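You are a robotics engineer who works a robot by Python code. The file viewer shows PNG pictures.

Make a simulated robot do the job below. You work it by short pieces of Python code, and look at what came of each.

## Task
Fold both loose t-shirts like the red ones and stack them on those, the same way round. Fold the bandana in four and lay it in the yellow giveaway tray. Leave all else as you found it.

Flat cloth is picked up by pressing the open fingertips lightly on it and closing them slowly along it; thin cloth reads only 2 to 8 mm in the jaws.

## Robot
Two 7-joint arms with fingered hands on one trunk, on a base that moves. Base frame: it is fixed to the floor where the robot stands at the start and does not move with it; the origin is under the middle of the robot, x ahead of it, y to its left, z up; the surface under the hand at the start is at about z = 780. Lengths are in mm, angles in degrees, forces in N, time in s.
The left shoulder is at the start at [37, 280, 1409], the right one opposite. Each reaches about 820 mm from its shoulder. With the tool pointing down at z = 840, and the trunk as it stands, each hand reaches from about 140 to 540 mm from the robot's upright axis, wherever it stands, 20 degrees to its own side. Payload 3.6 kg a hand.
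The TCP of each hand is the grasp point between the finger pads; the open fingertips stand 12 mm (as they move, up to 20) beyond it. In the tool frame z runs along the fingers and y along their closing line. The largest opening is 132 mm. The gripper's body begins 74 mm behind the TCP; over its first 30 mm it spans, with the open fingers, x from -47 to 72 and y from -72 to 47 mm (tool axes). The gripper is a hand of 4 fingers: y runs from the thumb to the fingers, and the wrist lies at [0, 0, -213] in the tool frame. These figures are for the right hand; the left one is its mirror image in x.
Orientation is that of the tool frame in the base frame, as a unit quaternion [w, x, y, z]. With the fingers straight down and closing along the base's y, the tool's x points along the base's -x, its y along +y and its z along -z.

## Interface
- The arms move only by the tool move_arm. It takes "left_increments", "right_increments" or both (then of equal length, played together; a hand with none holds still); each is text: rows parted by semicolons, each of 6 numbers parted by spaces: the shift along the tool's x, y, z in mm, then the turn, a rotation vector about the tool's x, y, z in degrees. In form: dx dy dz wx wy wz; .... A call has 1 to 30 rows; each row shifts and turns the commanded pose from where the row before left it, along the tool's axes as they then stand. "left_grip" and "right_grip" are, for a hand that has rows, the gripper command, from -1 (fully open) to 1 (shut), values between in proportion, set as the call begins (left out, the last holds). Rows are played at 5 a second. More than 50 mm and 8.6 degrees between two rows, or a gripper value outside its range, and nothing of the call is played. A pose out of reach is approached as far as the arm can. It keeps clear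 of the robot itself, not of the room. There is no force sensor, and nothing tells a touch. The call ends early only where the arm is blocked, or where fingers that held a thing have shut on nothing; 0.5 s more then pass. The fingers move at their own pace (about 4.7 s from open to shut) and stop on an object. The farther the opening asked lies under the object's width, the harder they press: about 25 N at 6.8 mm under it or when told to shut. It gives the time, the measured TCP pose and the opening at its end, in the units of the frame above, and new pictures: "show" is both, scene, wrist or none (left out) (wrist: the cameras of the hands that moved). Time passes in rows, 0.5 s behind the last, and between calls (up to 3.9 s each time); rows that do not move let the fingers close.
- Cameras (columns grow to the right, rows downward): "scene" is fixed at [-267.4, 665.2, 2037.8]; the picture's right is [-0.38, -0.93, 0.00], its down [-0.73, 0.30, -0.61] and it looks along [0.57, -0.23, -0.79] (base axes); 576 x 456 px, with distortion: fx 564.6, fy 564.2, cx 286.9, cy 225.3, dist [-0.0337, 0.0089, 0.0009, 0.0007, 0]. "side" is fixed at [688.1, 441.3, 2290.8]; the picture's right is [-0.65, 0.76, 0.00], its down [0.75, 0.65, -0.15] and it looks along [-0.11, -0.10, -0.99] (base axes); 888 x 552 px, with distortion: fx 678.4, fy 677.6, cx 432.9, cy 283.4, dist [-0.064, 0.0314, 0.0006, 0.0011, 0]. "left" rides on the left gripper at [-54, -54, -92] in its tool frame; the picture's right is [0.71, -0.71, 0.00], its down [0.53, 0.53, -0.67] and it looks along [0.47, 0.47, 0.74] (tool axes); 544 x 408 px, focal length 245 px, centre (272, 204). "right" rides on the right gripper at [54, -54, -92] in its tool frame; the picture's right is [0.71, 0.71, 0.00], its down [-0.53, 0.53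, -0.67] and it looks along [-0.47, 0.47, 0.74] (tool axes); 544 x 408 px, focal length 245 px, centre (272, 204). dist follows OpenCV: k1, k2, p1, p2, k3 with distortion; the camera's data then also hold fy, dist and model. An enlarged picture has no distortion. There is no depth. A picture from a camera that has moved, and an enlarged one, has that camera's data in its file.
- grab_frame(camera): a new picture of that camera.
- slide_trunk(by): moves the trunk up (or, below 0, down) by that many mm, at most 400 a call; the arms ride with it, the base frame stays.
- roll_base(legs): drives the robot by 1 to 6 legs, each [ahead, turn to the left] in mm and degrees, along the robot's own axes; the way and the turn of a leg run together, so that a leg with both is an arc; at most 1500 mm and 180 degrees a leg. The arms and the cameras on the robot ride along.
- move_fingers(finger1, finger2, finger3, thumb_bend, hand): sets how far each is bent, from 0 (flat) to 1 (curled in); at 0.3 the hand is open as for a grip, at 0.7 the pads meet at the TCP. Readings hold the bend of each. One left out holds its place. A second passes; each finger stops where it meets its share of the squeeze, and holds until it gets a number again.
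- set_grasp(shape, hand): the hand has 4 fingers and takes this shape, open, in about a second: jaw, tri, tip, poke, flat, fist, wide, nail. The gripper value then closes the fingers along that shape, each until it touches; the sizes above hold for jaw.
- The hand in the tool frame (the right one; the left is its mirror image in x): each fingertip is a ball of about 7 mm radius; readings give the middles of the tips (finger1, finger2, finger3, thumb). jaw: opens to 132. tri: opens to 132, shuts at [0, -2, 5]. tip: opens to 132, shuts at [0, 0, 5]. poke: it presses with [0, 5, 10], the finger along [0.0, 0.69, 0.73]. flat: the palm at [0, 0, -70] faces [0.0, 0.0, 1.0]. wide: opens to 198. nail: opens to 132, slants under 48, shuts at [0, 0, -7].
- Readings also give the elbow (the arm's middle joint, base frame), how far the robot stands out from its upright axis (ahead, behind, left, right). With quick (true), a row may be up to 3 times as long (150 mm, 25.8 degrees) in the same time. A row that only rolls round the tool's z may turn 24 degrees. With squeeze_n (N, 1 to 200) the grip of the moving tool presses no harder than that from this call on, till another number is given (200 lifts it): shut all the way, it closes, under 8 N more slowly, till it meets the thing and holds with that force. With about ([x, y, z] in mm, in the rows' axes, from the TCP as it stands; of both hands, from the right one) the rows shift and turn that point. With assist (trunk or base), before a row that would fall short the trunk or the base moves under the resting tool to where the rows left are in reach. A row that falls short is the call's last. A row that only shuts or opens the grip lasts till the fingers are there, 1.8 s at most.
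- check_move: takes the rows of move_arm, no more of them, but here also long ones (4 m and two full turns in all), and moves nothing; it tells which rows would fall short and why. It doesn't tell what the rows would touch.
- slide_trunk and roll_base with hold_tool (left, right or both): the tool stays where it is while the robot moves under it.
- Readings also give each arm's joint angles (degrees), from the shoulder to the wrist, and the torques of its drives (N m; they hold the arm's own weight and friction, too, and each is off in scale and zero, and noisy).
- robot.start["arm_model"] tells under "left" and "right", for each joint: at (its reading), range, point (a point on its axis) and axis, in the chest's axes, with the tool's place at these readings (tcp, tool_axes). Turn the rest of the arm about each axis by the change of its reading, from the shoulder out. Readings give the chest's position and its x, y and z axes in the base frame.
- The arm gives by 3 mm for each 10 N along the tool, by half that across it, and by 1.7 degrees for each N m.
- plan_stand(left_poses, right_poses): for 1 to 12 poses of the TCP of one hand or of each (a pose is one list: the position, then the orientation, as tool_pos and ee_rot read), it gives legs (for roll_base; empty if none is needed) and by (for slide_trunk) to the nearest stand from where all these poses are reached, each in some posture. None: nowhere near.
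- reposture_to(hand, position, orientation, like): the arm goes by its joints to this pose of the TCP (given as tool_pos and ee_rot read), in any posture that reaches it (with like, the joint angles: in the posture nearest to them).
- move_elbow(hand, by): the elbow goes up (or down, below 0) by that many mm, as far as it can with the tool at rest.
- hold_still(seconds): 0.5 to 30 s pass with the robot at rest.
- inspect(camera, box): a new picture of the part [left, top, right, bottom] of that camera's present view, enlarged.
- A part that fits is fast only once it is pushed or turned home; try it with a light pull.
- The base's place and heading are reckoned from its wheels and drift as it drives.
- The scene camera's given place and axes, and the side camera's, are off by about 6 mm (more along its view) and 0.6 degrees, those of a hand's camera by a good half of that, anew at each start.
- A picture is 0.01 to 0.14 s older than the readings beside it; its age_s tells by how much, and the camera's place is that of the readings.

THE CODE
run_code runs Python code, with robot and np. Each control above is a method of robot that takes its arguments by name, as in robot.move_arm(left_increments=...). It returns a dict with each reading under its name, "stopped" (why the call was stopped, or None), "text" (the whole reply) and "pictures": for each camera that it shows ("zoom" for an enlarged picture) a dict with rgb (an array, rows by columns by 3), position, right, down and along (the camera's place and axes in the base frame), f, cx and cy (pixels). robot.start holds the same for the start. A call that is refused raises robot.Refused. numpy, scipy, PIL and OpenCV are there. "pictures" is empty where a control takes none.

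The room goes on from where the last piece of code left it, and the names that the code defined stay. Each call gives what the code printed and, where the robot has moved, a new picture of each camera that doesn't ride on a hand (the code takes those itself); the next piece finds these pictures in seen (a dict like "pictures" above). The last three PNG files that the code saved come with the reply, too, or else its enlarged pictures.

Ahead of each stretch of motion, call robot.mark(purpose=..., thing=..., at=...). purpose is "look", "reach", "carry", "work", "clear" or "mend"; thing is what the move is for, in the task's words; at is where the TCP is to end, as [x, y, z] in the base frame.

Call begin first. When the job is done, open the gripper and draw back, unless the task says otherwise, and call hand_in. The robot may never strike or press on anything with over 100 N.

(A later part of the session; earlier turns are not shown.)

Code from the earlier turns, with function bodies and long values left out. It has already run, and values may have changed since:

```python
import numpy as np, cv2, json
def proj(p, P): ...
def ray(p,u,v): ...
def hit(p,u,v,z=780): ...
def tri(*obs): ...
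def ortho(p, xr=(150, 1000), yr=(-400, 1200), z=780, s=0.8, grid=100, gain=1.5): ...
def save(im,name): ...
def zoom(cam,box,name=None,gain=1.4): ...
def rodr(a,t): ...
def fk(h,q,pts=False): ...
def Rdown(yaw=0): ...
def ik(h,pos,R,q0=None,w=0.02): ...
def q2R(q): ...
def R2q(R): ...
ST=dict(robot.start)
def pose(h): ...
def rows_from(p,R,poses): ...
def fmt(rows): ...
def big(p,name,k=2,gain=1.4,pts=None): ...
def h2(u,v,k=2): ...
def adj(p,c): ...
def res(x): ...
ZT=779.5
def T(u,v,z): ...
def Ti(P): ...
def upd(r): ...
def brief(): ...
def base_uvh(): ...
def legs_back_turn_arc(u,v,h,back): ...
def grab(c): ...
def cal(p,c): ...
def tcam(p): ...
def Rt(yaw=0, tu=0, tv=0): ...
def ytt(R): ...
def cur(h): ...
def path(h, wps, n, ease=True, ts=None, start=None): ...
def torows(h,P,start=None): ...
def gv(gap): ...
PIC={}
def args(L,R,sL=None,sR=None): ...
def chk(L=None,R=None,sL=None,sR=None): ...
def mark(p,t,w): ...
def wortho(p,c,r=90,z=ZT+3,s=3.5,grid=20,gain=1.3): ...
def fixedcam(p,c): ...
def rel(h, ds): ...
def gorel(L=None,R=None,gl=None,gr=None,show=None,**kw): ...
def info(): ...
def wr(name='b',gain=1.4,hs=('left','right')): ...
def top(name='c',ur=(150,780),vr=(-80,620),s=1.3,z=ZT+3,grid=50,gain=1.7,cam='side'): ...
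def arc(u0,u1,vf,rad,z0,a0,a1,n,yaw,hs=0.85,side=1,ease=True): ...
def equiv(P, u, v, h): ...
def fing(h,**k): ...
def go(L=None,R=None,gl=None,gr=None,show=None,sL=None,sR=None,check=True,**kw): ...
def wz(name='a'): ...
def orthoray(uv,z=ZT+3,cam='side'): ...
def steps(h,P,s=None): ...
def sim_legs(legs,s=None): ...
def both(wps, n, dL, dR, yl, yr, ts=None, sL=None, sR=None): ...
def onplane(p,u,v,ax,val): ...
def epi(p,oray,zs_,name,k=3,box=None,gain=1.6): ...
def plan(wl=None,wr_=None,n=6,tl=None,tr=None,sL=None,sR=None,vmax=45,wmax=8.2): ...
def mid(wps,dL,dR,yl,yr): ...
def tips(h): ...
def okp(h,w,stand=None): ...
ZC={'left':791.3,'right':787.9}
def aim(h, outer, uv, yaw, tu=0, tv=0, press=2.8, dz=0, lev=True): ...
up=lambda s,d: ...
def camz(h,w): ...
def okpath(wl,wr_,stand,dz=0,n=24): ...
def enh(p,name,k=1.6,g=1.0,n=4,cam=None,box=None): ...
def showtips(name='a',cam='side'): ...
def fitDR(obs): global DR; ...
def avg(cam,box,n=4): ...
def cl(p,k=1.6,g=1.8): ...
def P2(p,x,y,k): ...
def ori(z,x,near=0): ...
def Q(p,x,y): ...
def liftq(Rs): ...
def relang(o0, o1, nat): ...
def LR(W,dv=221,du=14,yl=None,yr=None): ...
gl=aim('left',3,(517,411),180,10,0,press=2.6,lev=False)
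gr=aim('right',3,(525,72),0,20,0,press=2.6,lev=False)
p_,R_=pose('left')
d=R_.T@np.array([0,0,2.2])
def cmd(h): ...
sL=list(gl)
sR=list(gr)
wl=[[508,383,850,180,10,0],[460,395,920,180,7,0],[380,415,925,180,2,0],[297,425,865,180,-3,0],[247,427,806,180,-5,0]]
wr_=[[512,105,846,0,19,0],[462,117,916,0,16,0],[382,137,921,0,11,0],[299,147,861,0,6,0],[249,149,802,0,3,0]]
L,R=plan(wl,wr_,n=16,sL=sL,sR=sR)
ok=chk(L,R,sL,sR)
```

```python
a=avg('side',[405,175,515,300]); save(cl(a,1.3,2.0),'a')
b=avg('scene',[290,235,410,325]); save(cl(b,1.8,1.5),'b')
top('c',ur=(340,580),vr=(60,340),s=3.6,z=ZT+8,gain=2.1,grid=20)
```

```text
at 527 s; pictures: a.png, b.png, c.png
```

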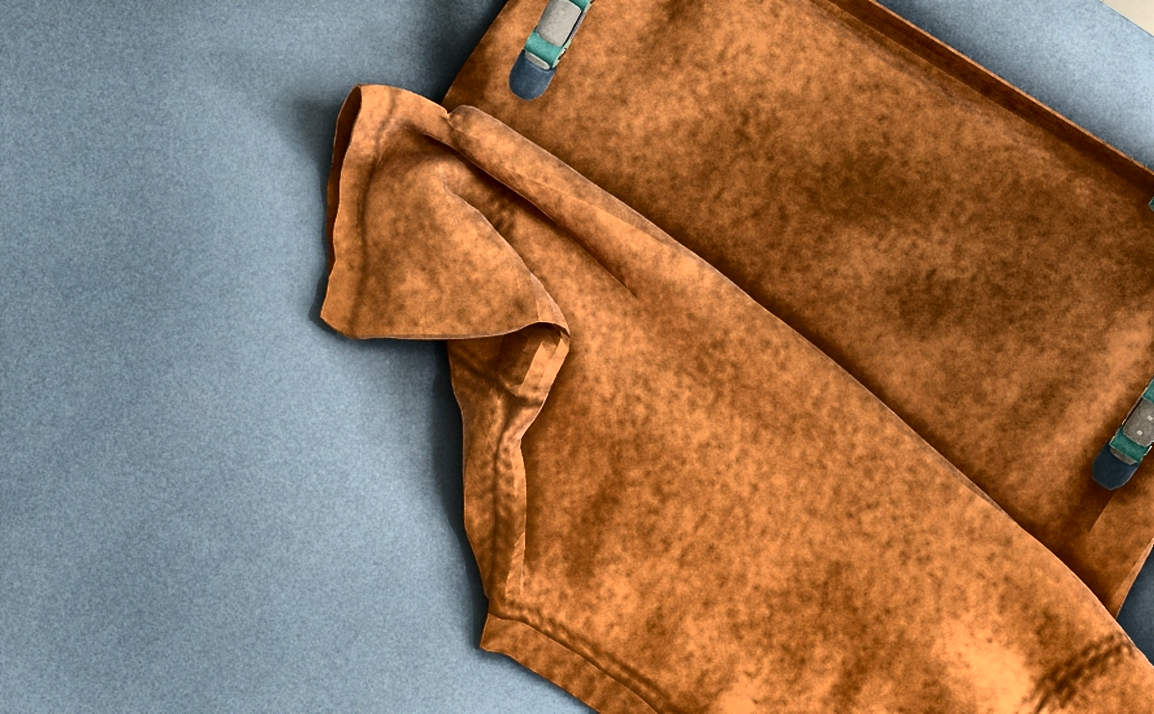

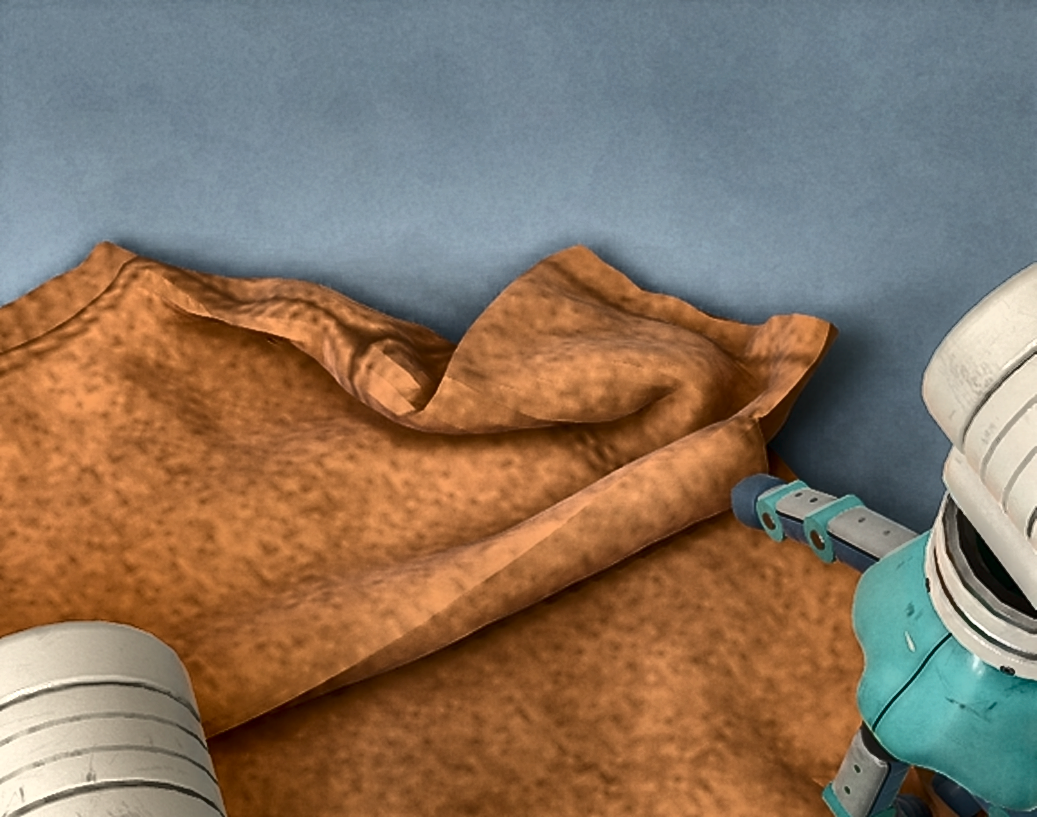

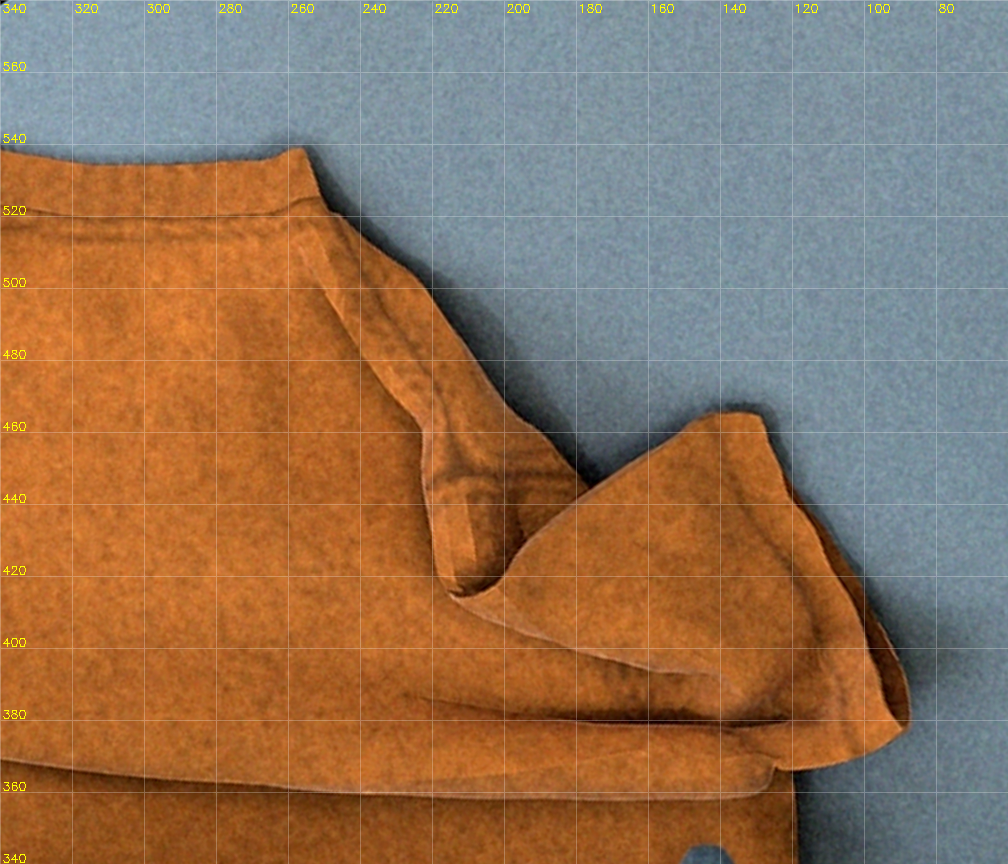

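```python
for nm,pa,pb in(('T-junction',(508,385),(362,352)),('neck seam',(497,603),(132,262)),('fold apex',(567,337),(415,412)),('cuff top',(340,335),(578,247)),('cuff low',(358,87),(835,322)),('armpit',(448,113),(755,418))):
    print(nm,*[np.round(x,0) for x in tri(P2(a,*pa,1.3),P2(b,*pb,1.8))])
top('c',ur=(340,580),vr=(320,600),s=3.6,z=ZT+8,gain=2.1,grid=20)
```

```text
T-junction [451. 214. 807.] [6. 6.]
neck seam [522. 256. 792.] [4. 4.]
fold apex [422. 219. 816.] [1. 1.]
cuff top [465. 137. 789.] [3. 3.]
cuff low [387.  96. 823.] [1. 1.]
armpit [374. 130. 814.] [2. 2.]
at 527 s; pictures: c.png
```

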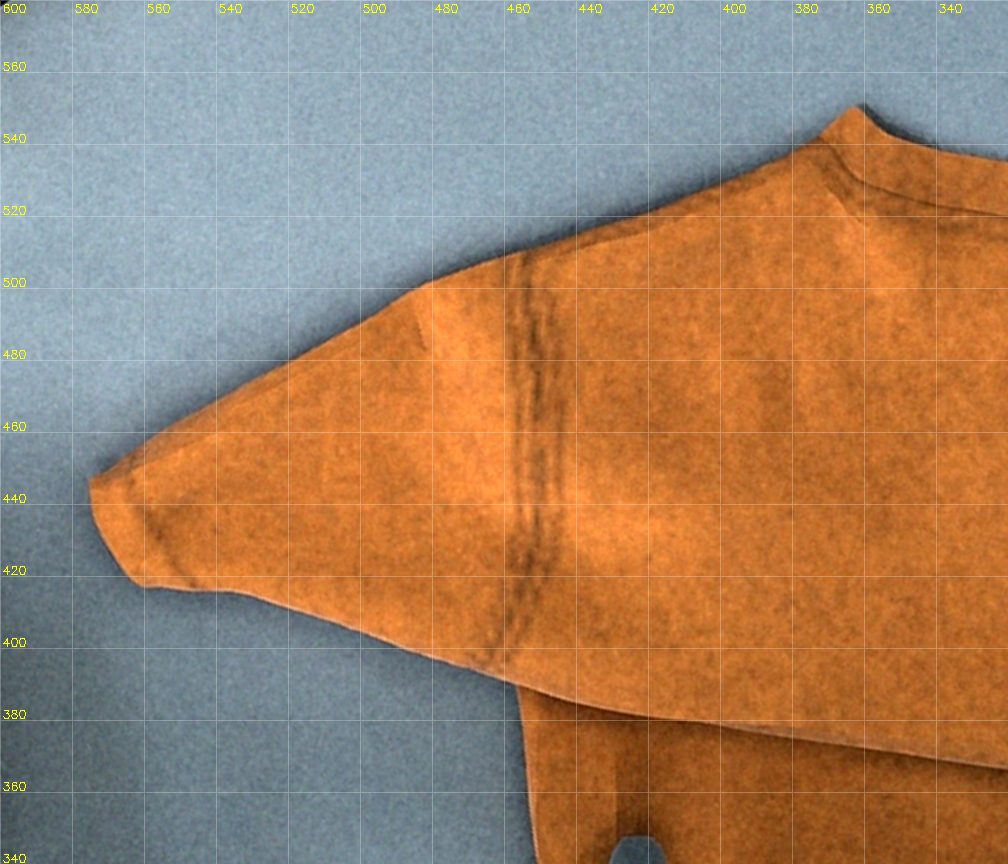

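```python
mark('clear','orange t-shirt',[260,425,850])
fing('left',finger2=0.56,thumb_bend=0.56); fing('right',finger2=0.58,thumb_bend=0.58)
gl=aim('left',3,(500,441),161,10,0,press=2.6,lev=True)
gr=aim('right',3,(497,207),37,12,-2,press=-3,lev=True)
print(np.round(gl,1),np.round(gr,1))
wl=[[255,425,840,180,-3,0],[370,420,885,172,3,0],up(gl,45)]
wr_=[[257,150,838,0,4,0],[365,180,885,17,9,0],up(gr,50)]
L,R=plan(wl,wr_,n=10); ok=chk(L,R); print(len(L),ok)
eL=[688,404,812,170,35,0]; eR=[688,198,808,20,45,5]
print(okp('left',eL),okp('right',eR),okp('left',gl),okp('right',gr))
if ok:
    mark('reach','orange t-shirt',gl[:3])
    r=go(L,R,show='wrist')
    a=wortho(PIC['left'],(500,420),r=75,z=ZT+6,s=4); b=wortho(PIC['right'],(480,225),r=75,z=ZT+12,s=4)
    save(np.hstack([a,b]),'a'); wr('b',1.3)
```

```text
left [1.0, 0.56, 0.01, 0.56] [[17.6, -0.7, -38.9], [0.5, 29.0, 5.0], [97.5, 0.2, -11.7], [-0.1, -27.9, 3.4]]
right [1.0, 0.57, 0.01, 0.57] [[-17.0, 0.0, -37.5], [-0.2, 28.2, 4.6], [-98.3, -0.5, -10.5], [-0.4, -27.5, 4.1]]
[489.9 413.8 796.3 161.    9.1  -2.6] [479.7 228.3 795.2  37.    6.4   5.5]
10 True
ok row 8 (row 8: the arm is stretched; short by 31.0 mm and 3.0 degrees; the last pose is in reach with the trunk moved by -100.0 mm; with assist the rob ok ok
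at 532 s; pictures: scene, side, a.png, b.png
```

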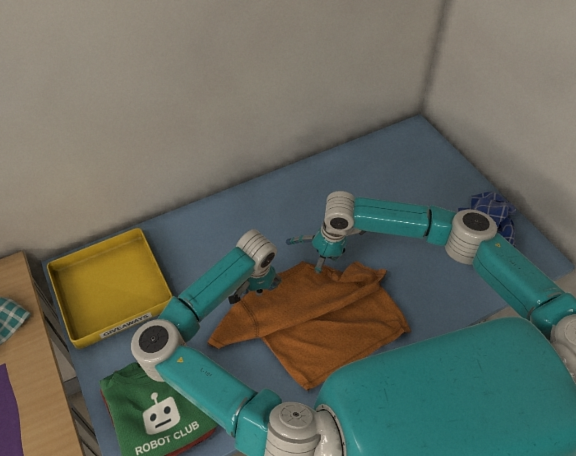

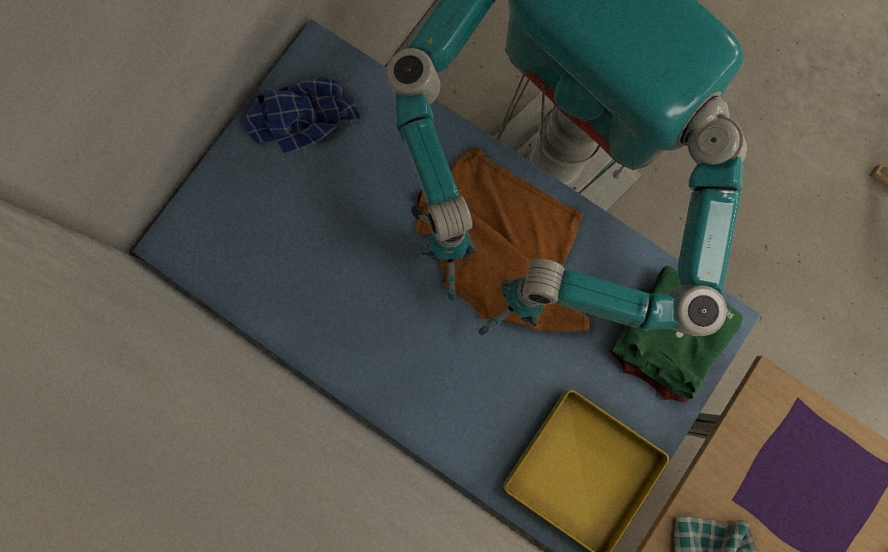

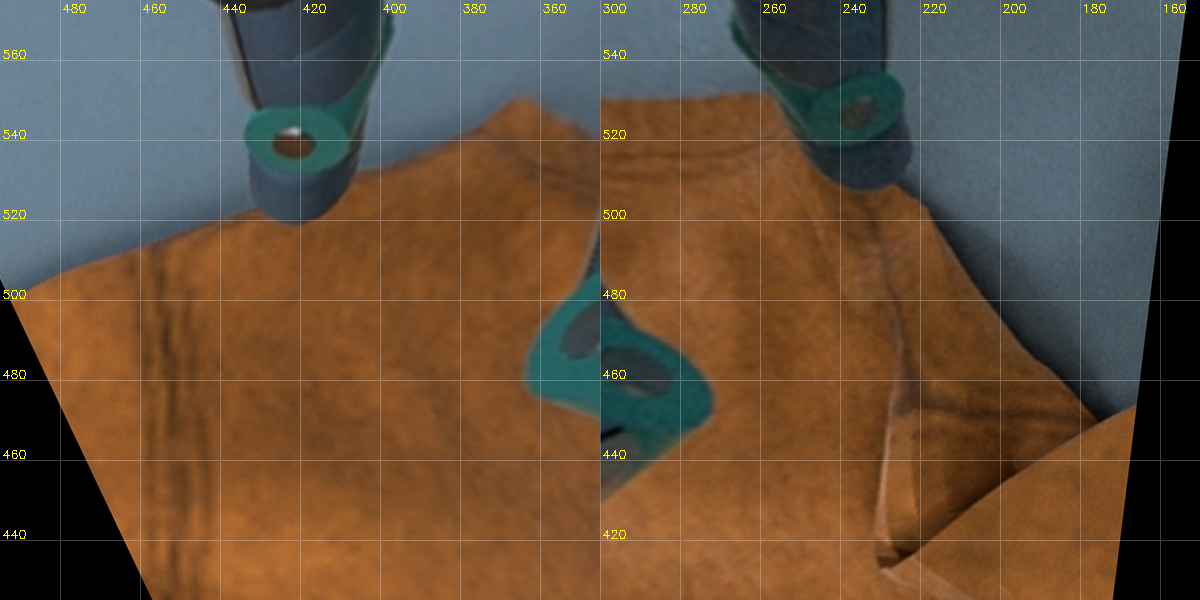

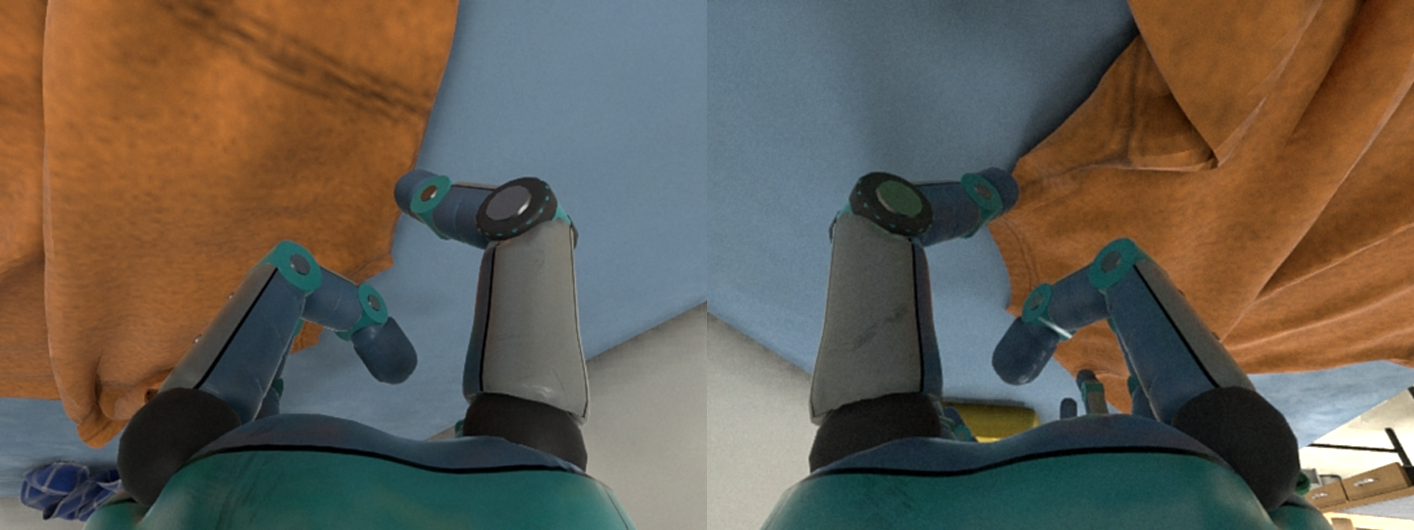

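```python
gl=aim('left',3,(505,441),199,8,0,press=2.6,lev=True)
gr=aim('right',3,(499,203),37,12,-2,press=-2.5,lev=True)
print(np.round(gl,1),np.round(gr,1))
L,R=plan([up(gl,18),gl],[up(gr,20),gr],n=6)
mark('reach','orange t-shirt',gl[:3])
r=go(L,R,show='wrist')
print(tips('left').round(1),tips('right').round(1),cur('left').round(1),cur('right').round(1))
wr('b',1.3)
fing('left',finger2=0.74,thumb_bend=0.735); fing('right',finger2=0.74,thumb_bend=0.735)
wz('a')
```

```text
[514.  413.4 796.3 199.    7.    2.9] [481.5 224.3 795.1  37.    7.    4.7]
[[525.5 417.4 839. ]
 [524.5 385.9 793. ]
 [604.1 443.5 822.6]
 [505.1 440.6 792.9]] [[490.2 231.  835.3]
 [465.1 247.2 791.1]
 [558.1 281.1 820.7]
 [498.8 202.8 790.8]] [514.  412.9 798.1 198.9   7.1   2.8] [481.3 224.1 795.7  36.8   7.    4.9]
left [1.0, 0.68, 0.01, 0.74] [[17.6, -0.7, -38.9], [0.0, 10.3, 4.7], [97.5, 0.2, -11.7], [0.0, -5.4, 4.5]]
right [1.0, 0.69, 0.01, 0.72] [[-17.0, 0.0, -37.5], [-0.5, 9.2, 5.5], [-98.3, -0.5, -10.5], [0.3, -4.9, 4.3]]
at 538 s; pictures: scene, side, b.png, a.png
```

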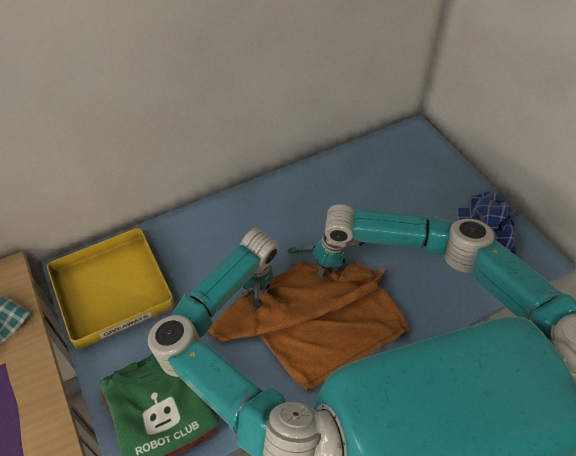

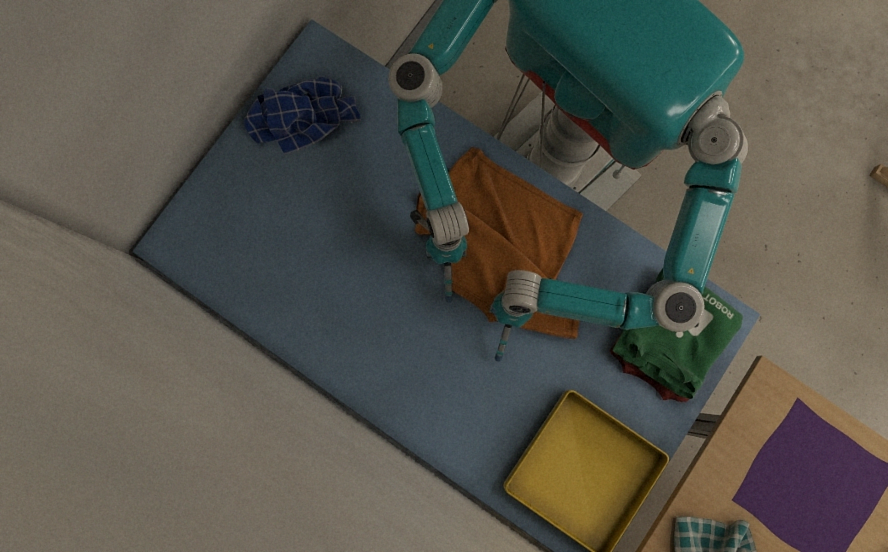

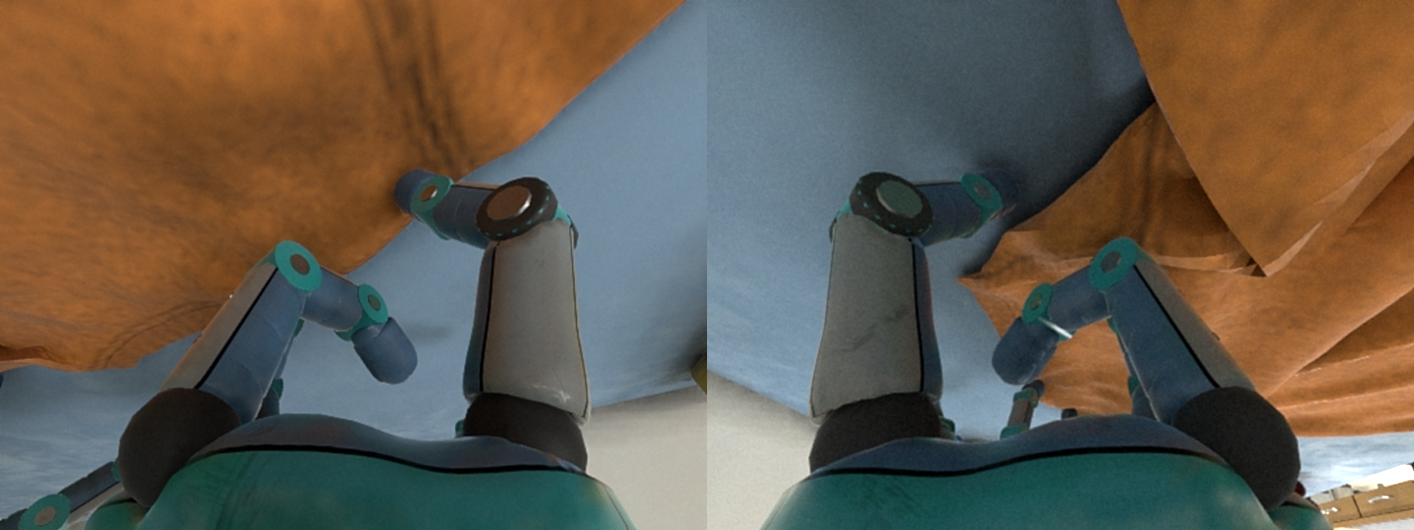

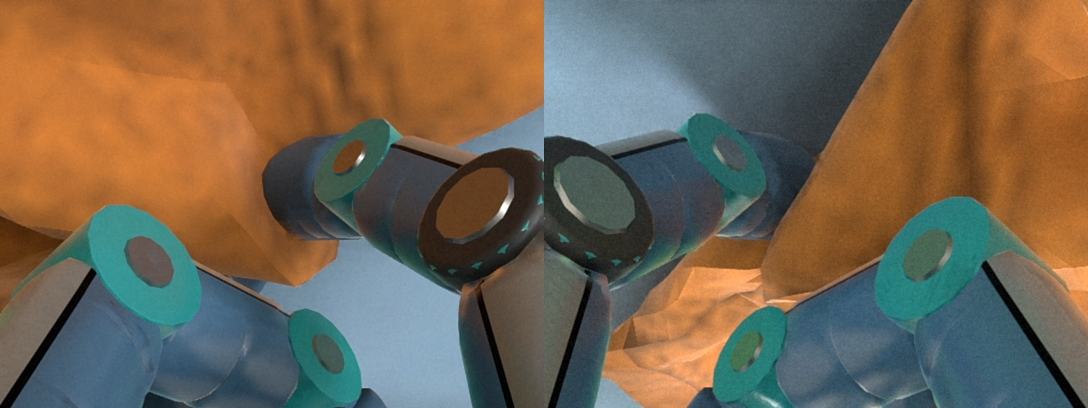

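```python
sL=list(gl); sR=list(gr)
wl=[[530,414,845,197,10,2],[600,420,868,192,18,0]]; wr_=[[508,220,843,34,13,4],[596,220,865,25,28,6]]
L,R=plan(wl,wr_,n=7,sL=sL,sR=sR); ok=chk(L,R,sL,sR); print(len(L),ok)
if ok:
    mark('work','orange t-shirt',[690,410,806])
    r=go(L,R,sL=sL,sR=sR)
    r=upd(robot.roll_base(legs=[[56,0]])); print(r['stopped'],base_uvh(),cur('left').round(0),cur('right').round(0),ST['left_bend'],ST['right_bend'])
    top('a',ur=(170,830),vr=(-60,620),s=1.5,gain=2.0)
```

```text
7 True
None [ 11.19 279.71 -11.59] [658. 408. 867. 192.  18.  -0.] [653. 207. 864.  25.  28.   6.] [1.0, 0.68, 0.01, 0.7] [1.0, 0.7, 0.01, 0.7]
at 542 s; pictures: scene, side, a.png
```

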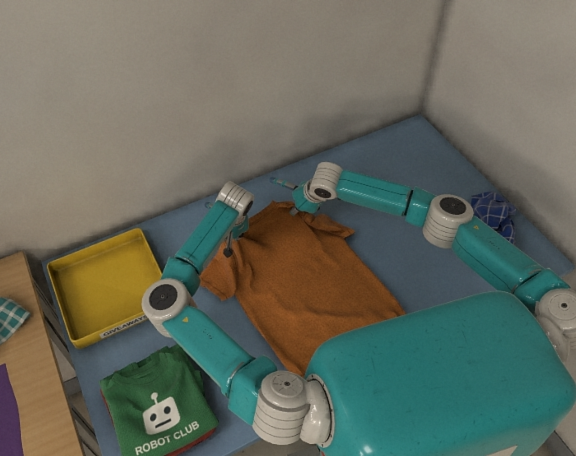

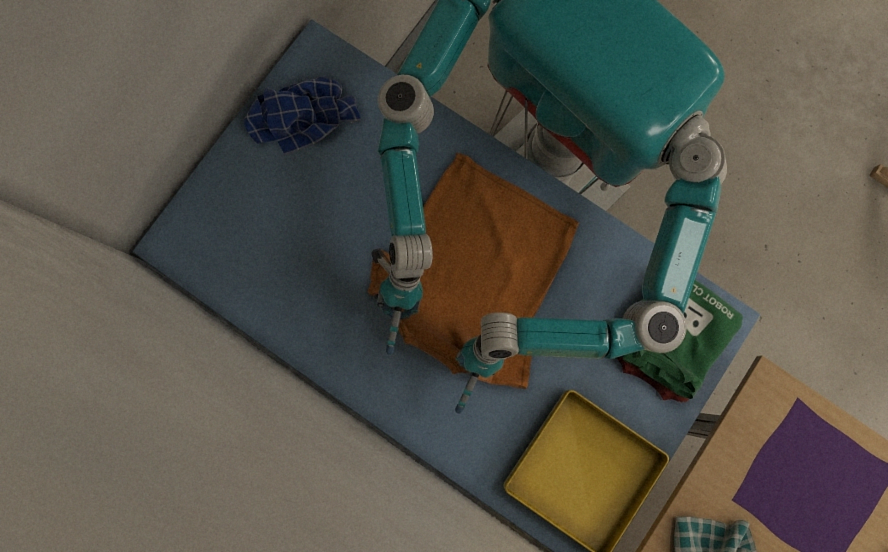

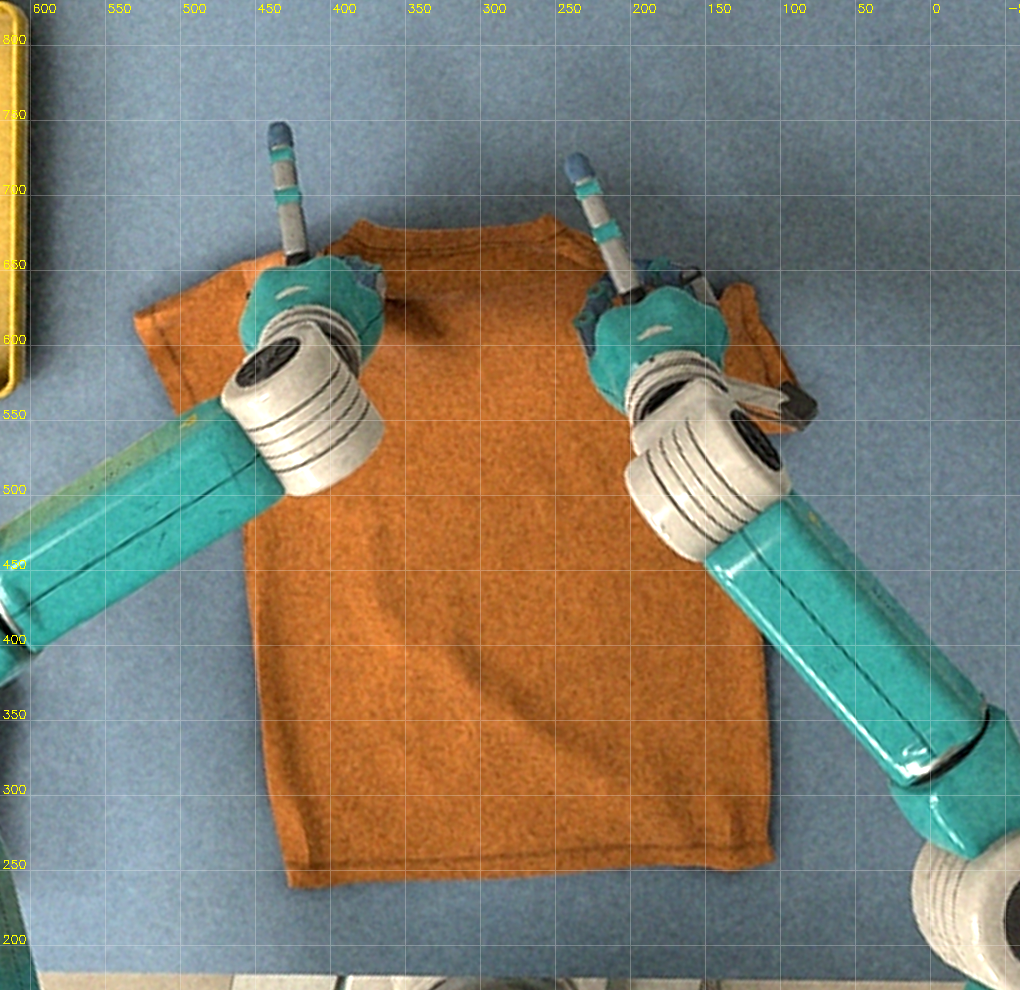

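```python
wl=[[670,409,835,192,20,0],[677,410,801,192,21,0]]; wr_=[[667,205,832,24,30,6],[675,203,798,23,31,6]]
L,R=plan(wl,wr_,n=5); ok=chk(L,R); print(len(L),ok,camz('right',wr_[-1]),camz('left',wl[-1]))
if ok:
    mark('work','orange t-shirt',wl[-1][:3])
    r=go(L,R)
    mark('clear','orange t-shirt',[640,410,900])
    fing('left',finger2=0.55,thumb_bend=0.55); fing('right',finger2=0.57,thumb_bend=0.55)
    print(tips('left').round(0),tips('right').round(0))
    sL,sR=wl[-1],wr_[-1]
    wl=[[668,410,840,192,20,0],[560,400,930,185,14,0]]; wr_=[[660,200,838,23,30,6],[520,130,915,12,18,3],[340,100,900,5,5,0]]
    L,R=plan(wl,wr_,n=10,sL=sL,sR=sR)
    r=go(L,R,sL=sL,sR=sR,show='wrist')
    top('a',ur=(170,830),vr=(-60,620),s=1.5,gain=2.0)
```

```text
5 True 855.0 864.0
left [1.0, 0.55, 0.01, 0.55] [[17.6, -0.7, -38.9], [-0.7, 31.3, 5.1], [97.5, 0.2, -11.7], [0.0, -30.2, 4.0]]
right [1.0, 0.56, 0.01, 0.55] [[-17.0, 0.0, -37.5], [0.6, 28.2, 5.1], [-98.3, -0.5, -10.5], [0.4, -29.9, 4.2]]
[[677. 415. 844.]
 [683. 380. 799.]
 [760. 431. 847.]
 [671. 441. 796.]] [[667. 205. 840.]
 [665. 229. 791.]
 [745. 237. 858.]
 [686. 175. 799.]]
at 550 s; pictures: scene, side, a.png
```

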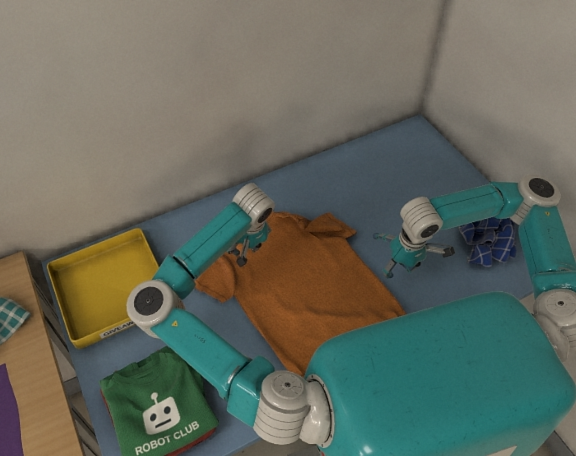

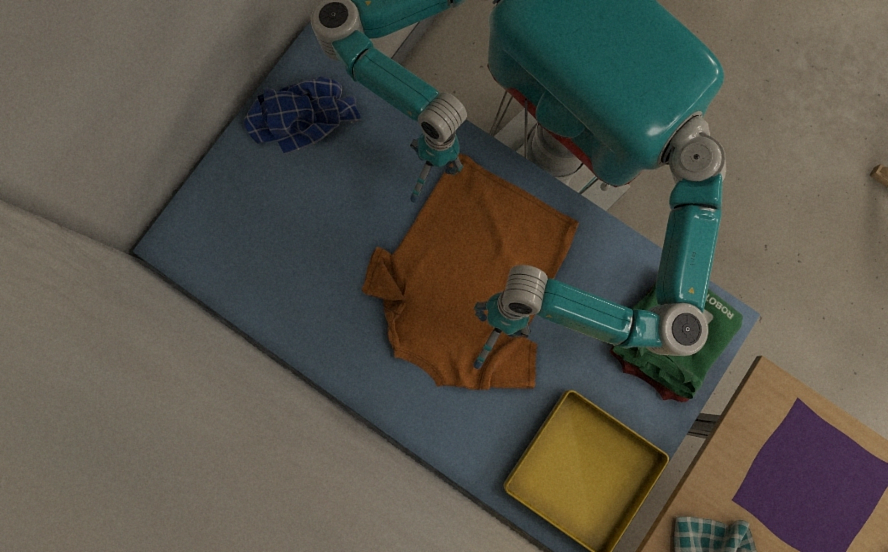

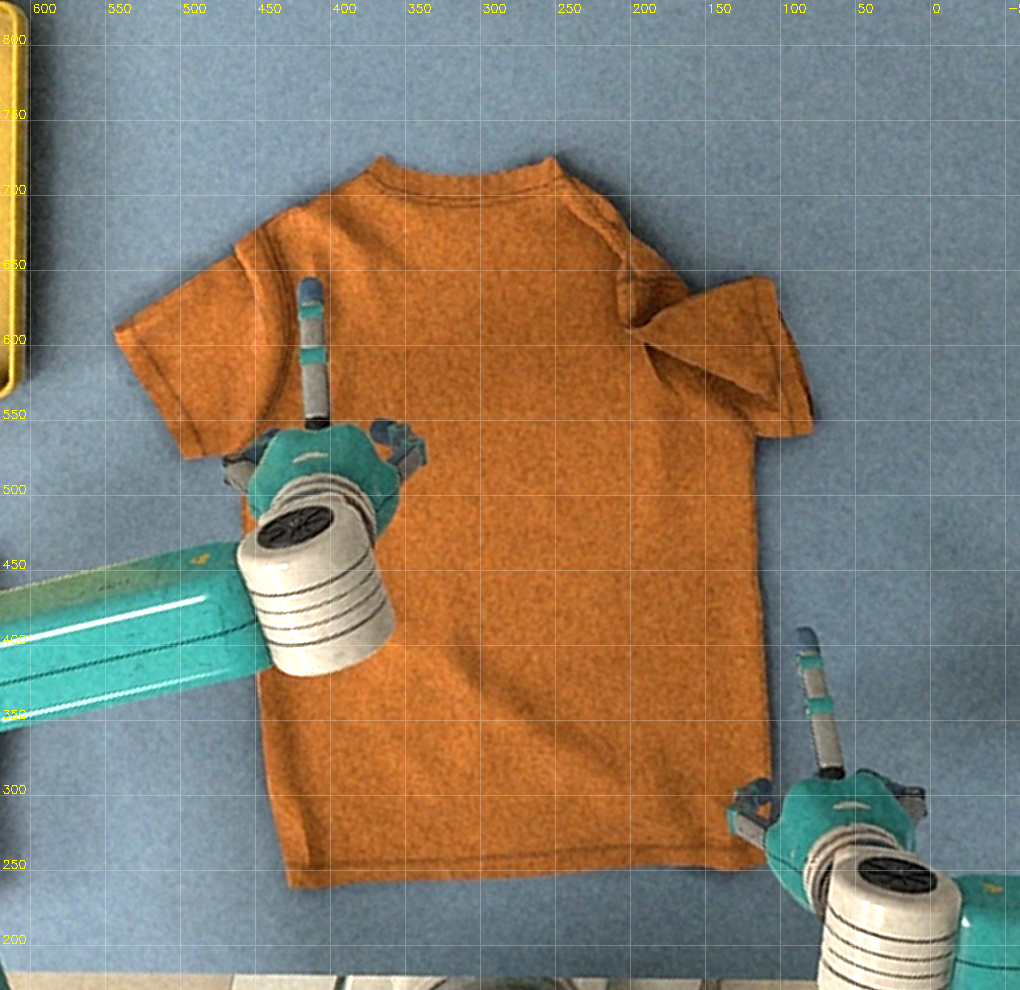

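```python
showtips('a')
```

```text
left [[456.0, 295.0], [346.0, 228.0], [298.0, 575.0], [546.0, 343.0]]
right [[427.0, 280.0], [538.0, 339.0], [281.0, 549.0], [356.0, 239.0]]
at 550 s; pictures: a.png
```

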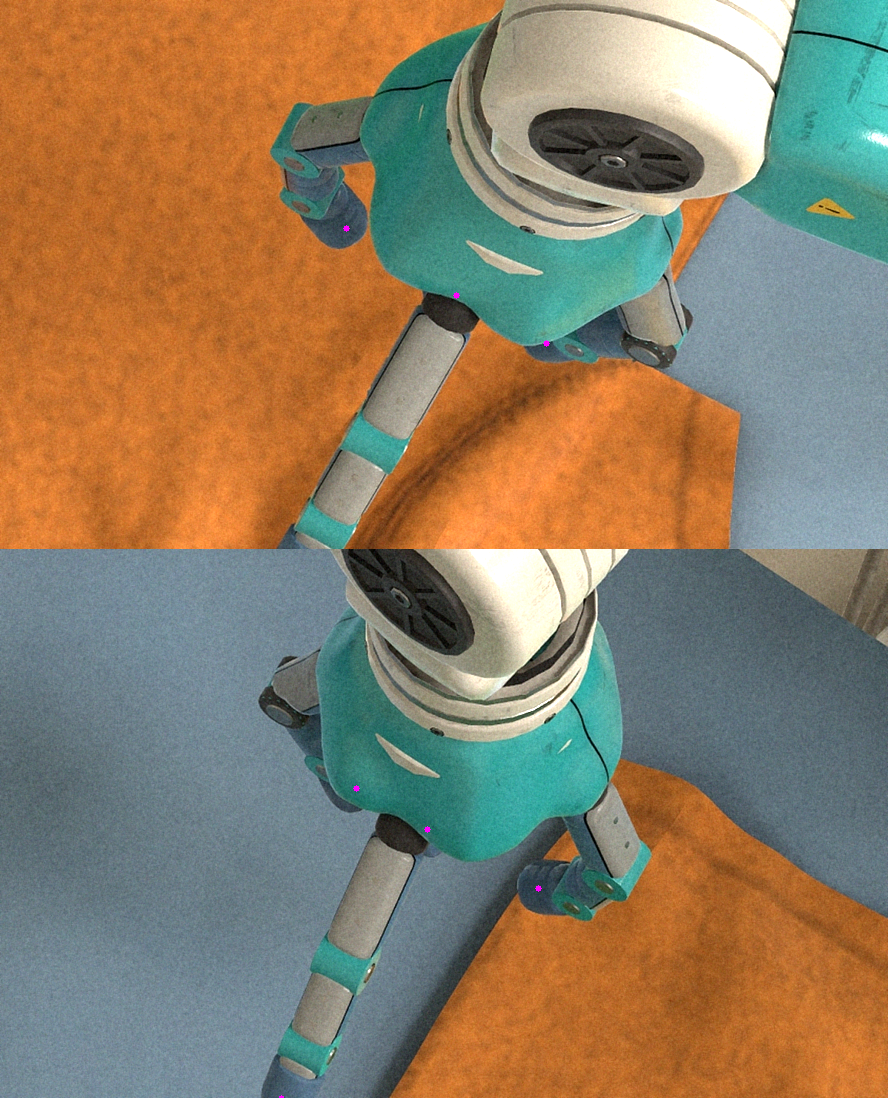

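```python
top('c',ur=(500,740),vr=(30,300),s=3.6,z=ZT+8,gain=2.1,grid=20)
b=avg('scene',[265,190,375,270]); save(cl(b,1.6,1.5),'b')
st0=tuple(base_uvh()); print(st0)
for w in ([615,130,797,190,35,-20],[615,130,797,190,35,0],[615,130,797,190,25,-25],[600,70,815,190,35,-30],[600,70,815,190,40,-15]): print('L',w,okp('left',w))
for h in(-11.6,0,8,14):
    print(h,[okp('right',w,(11,280,h))[:60] for w in ([272,200,808,0,0,-45],[272,200,808,0,0,-30],[272,200,808,0,-10,-45])],[okp('left',w,(11,280,h))[:60] for w in ([600,200,920,185,30,-25],[605,340,812,185,20,-45])])
```

```text
(np.float64(10.893219538743136), np.float64(279.73987518421603), np.float64(-11.58589437097487))
L [615, 130, 797, 190, 35, -20] ok
L [615, 130, 797, 190, 35, 0] ok
L [615, 130, 797, 190, 25, -25] ok
L [600, 70, 815, 190, 35, -30] ok
L [600, 70, 815, 190, 40, -15] ok
-11.6 ["row 8 (row 8: the arm would meet the robot's body; short by ", 'ok', "row 8 (row 8: the arm would meet the robot's body; short by "] ['ok', 'ok']
0 ['ok', 'ok', 'ok'] ['ok', 'ok']
8 ['ok', 'ok', 'ok'] ['ok', 'ok']
14 ['ok', 'ok', 'ok'] ["row 8 (row 8: the arm would meet the robot's body; short by ", 'ok']
at 550 s; pictures: scene, side, c.png, b.png
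```

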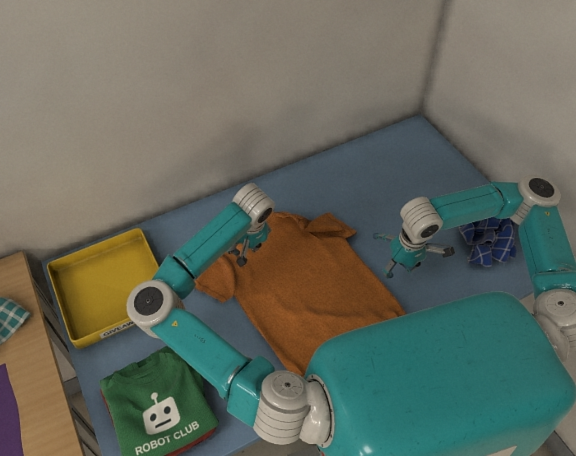

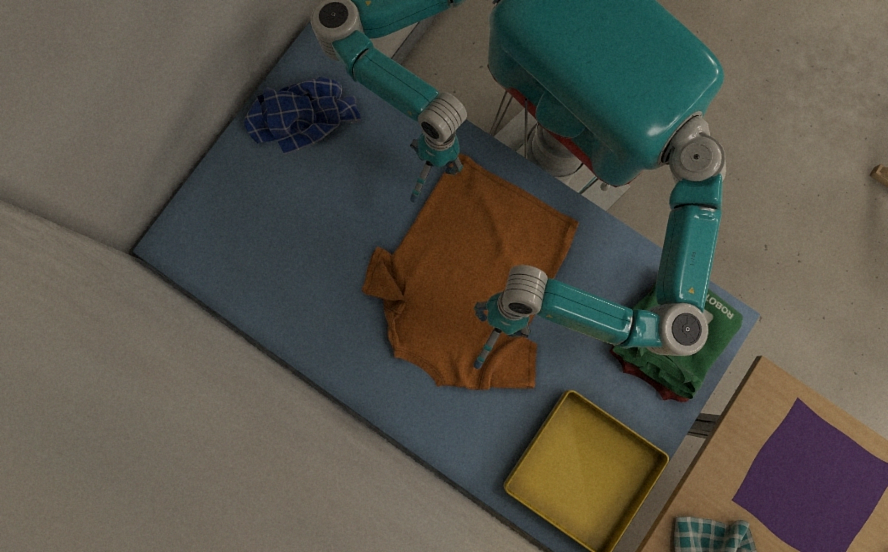

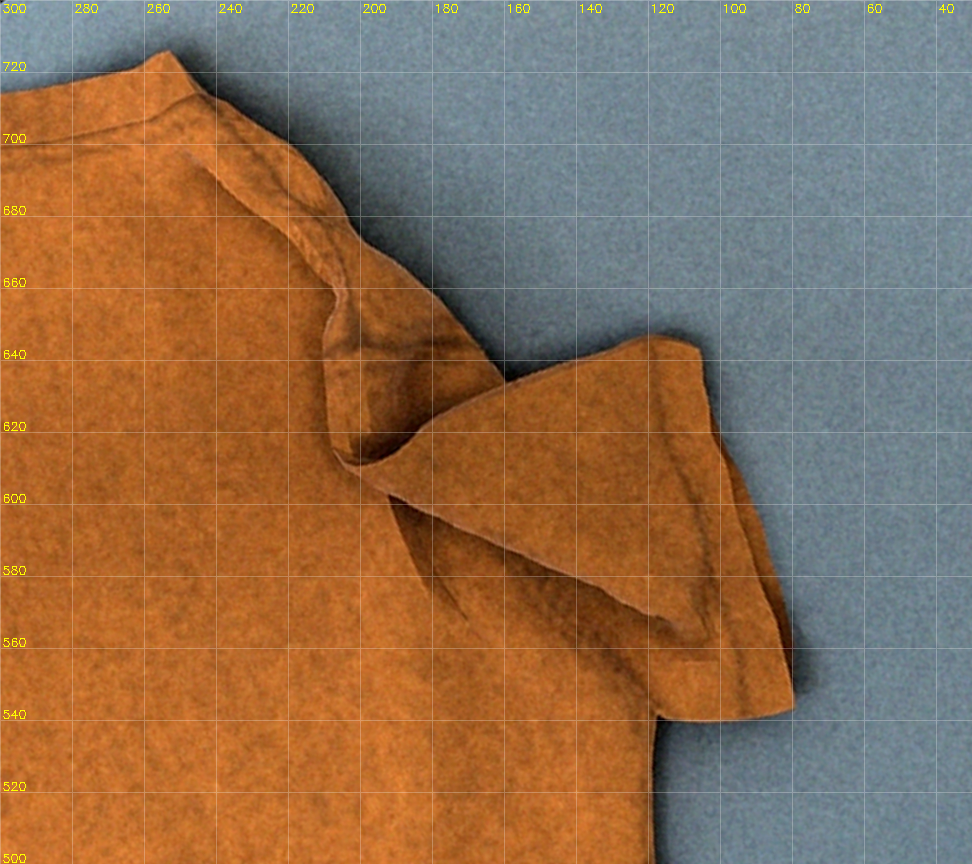

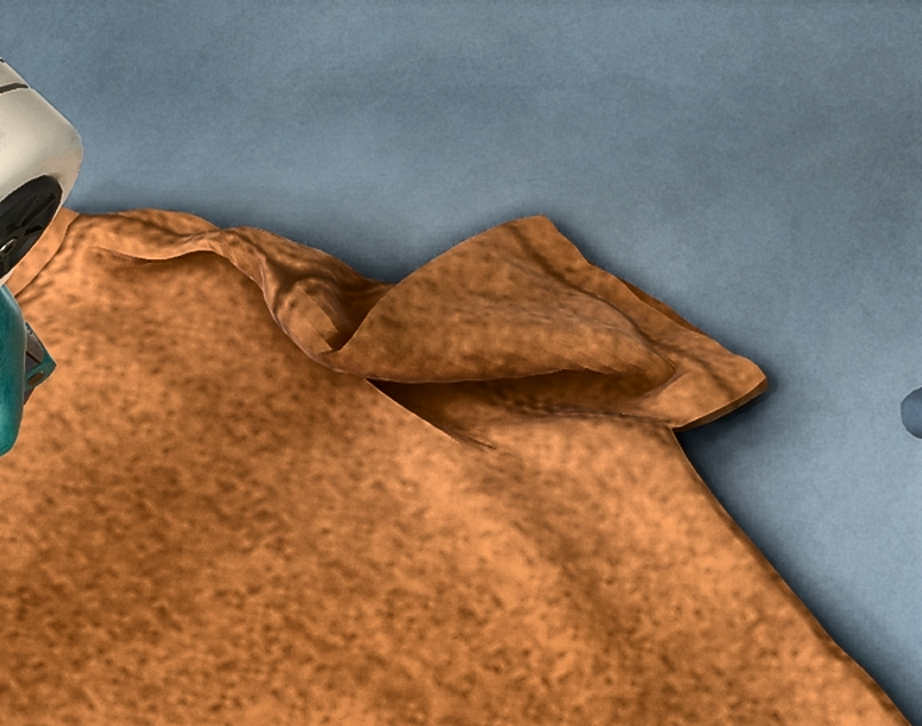

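```python
for h in(-11.6,-8,-4,0):
    print(h,'L',[okp('left',w,(11,280,h))[:40] for w in ([628,130,797,183,35,0],[626,85,812,150,35,-15],[626,85,812,155,35,-28])],'R',[okp('right',w,(11,280,h))[:40] for w in ([272,175,808,0,0,-45],[272,175,808,0,-8,-40],[272,175,808,0,0,-35])])
```

```text
-11.6 L ['ok', 'ok', 'ok'] R ['ok', 'ok', 'ok']
-8 L ['row 8 (row 8: the arm would meet the rob', 'ok', 'ok'] R ['ok', 'ok', 'ok']
-4 L ['row 7, 8 (row 7: the arm would meet the ', 'row 8 (row 8: the arm would meet the rob', 'ok'] R ['ok', 'ok', 'ok']
0 L ['row 7, 8 (row 7: the arm would meet the ', 'row 7, 8 (row 7: the arm would meet the ', 'row 8 (row 8: the arm would meet the rob'] R ['ok', 'ok', 'ok']
at 550 s; pictures: scene, side
```

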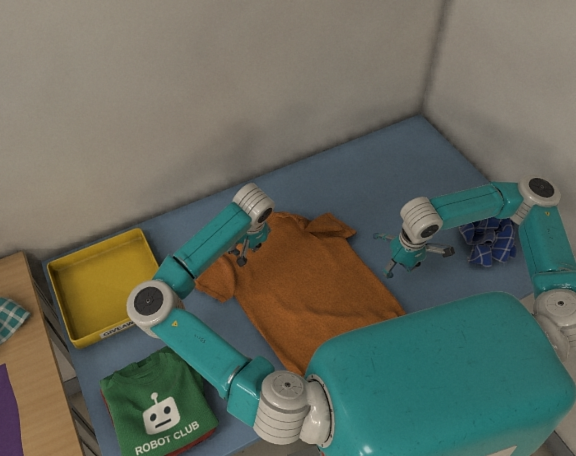

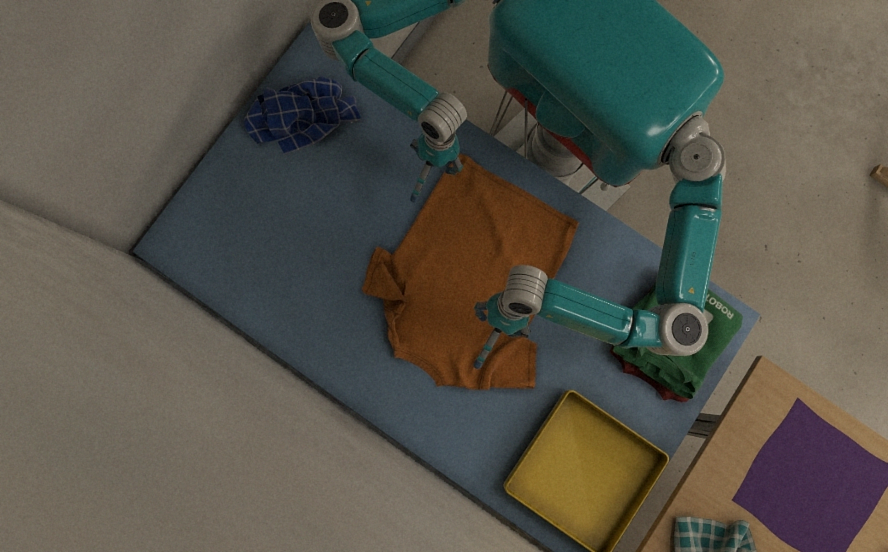

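```python
mark('reach','orange t-shirt',[628,131,797])
fing('left',finger2=0.60,thumb_bend=0.60); fing('right',finger2=0.585,thumb_bend=0.585)
gl=aim('left',1,(631,110),184,35,0,press=2.6,lev=True)
gr=aim('right',3,(273,111),2,0,0,press=2.8,lev=True)
print(np.round(gl,1),np.round(gr,1))
L,R=plan([[600,250,900,184,26,-2],up(gl,45)],[[300,120,870,3,2,0],up(gr,45)],n=9)
r=go(L,R,show='wrist')
a=wortho(PIC['left'],(620,135),r=75,z=ZT+8,s=4); b=wortho(PIC['right'],(285,135),r=75,z=ZT+6,s=4)
save(np.hstack([a,b]),'a'); wr('b',1.3)
```

```text
left [1.0, 0.6, 0.01, 0.59] [[17.6, -0.7, -38.9], [1.2, 24.0, 5.1], [97.5, 0.2, -11.7], [0.2, -22.9, 4.7]]
right [1.0, 0.58, 0.01, 0.58] [[-17.0, 0.0, -37.5], [0.3, 27.4, 4.2], [-98.3, -0.5, -10.5], [-0.6, -26.3, 5.5]]
[625.4 133.6 794.8 184.   34.8   2.8] [271.5 137.4 790.    2.    0.   -1.4]
at 554 s; pictures: scene, side, a.png, b.png
```

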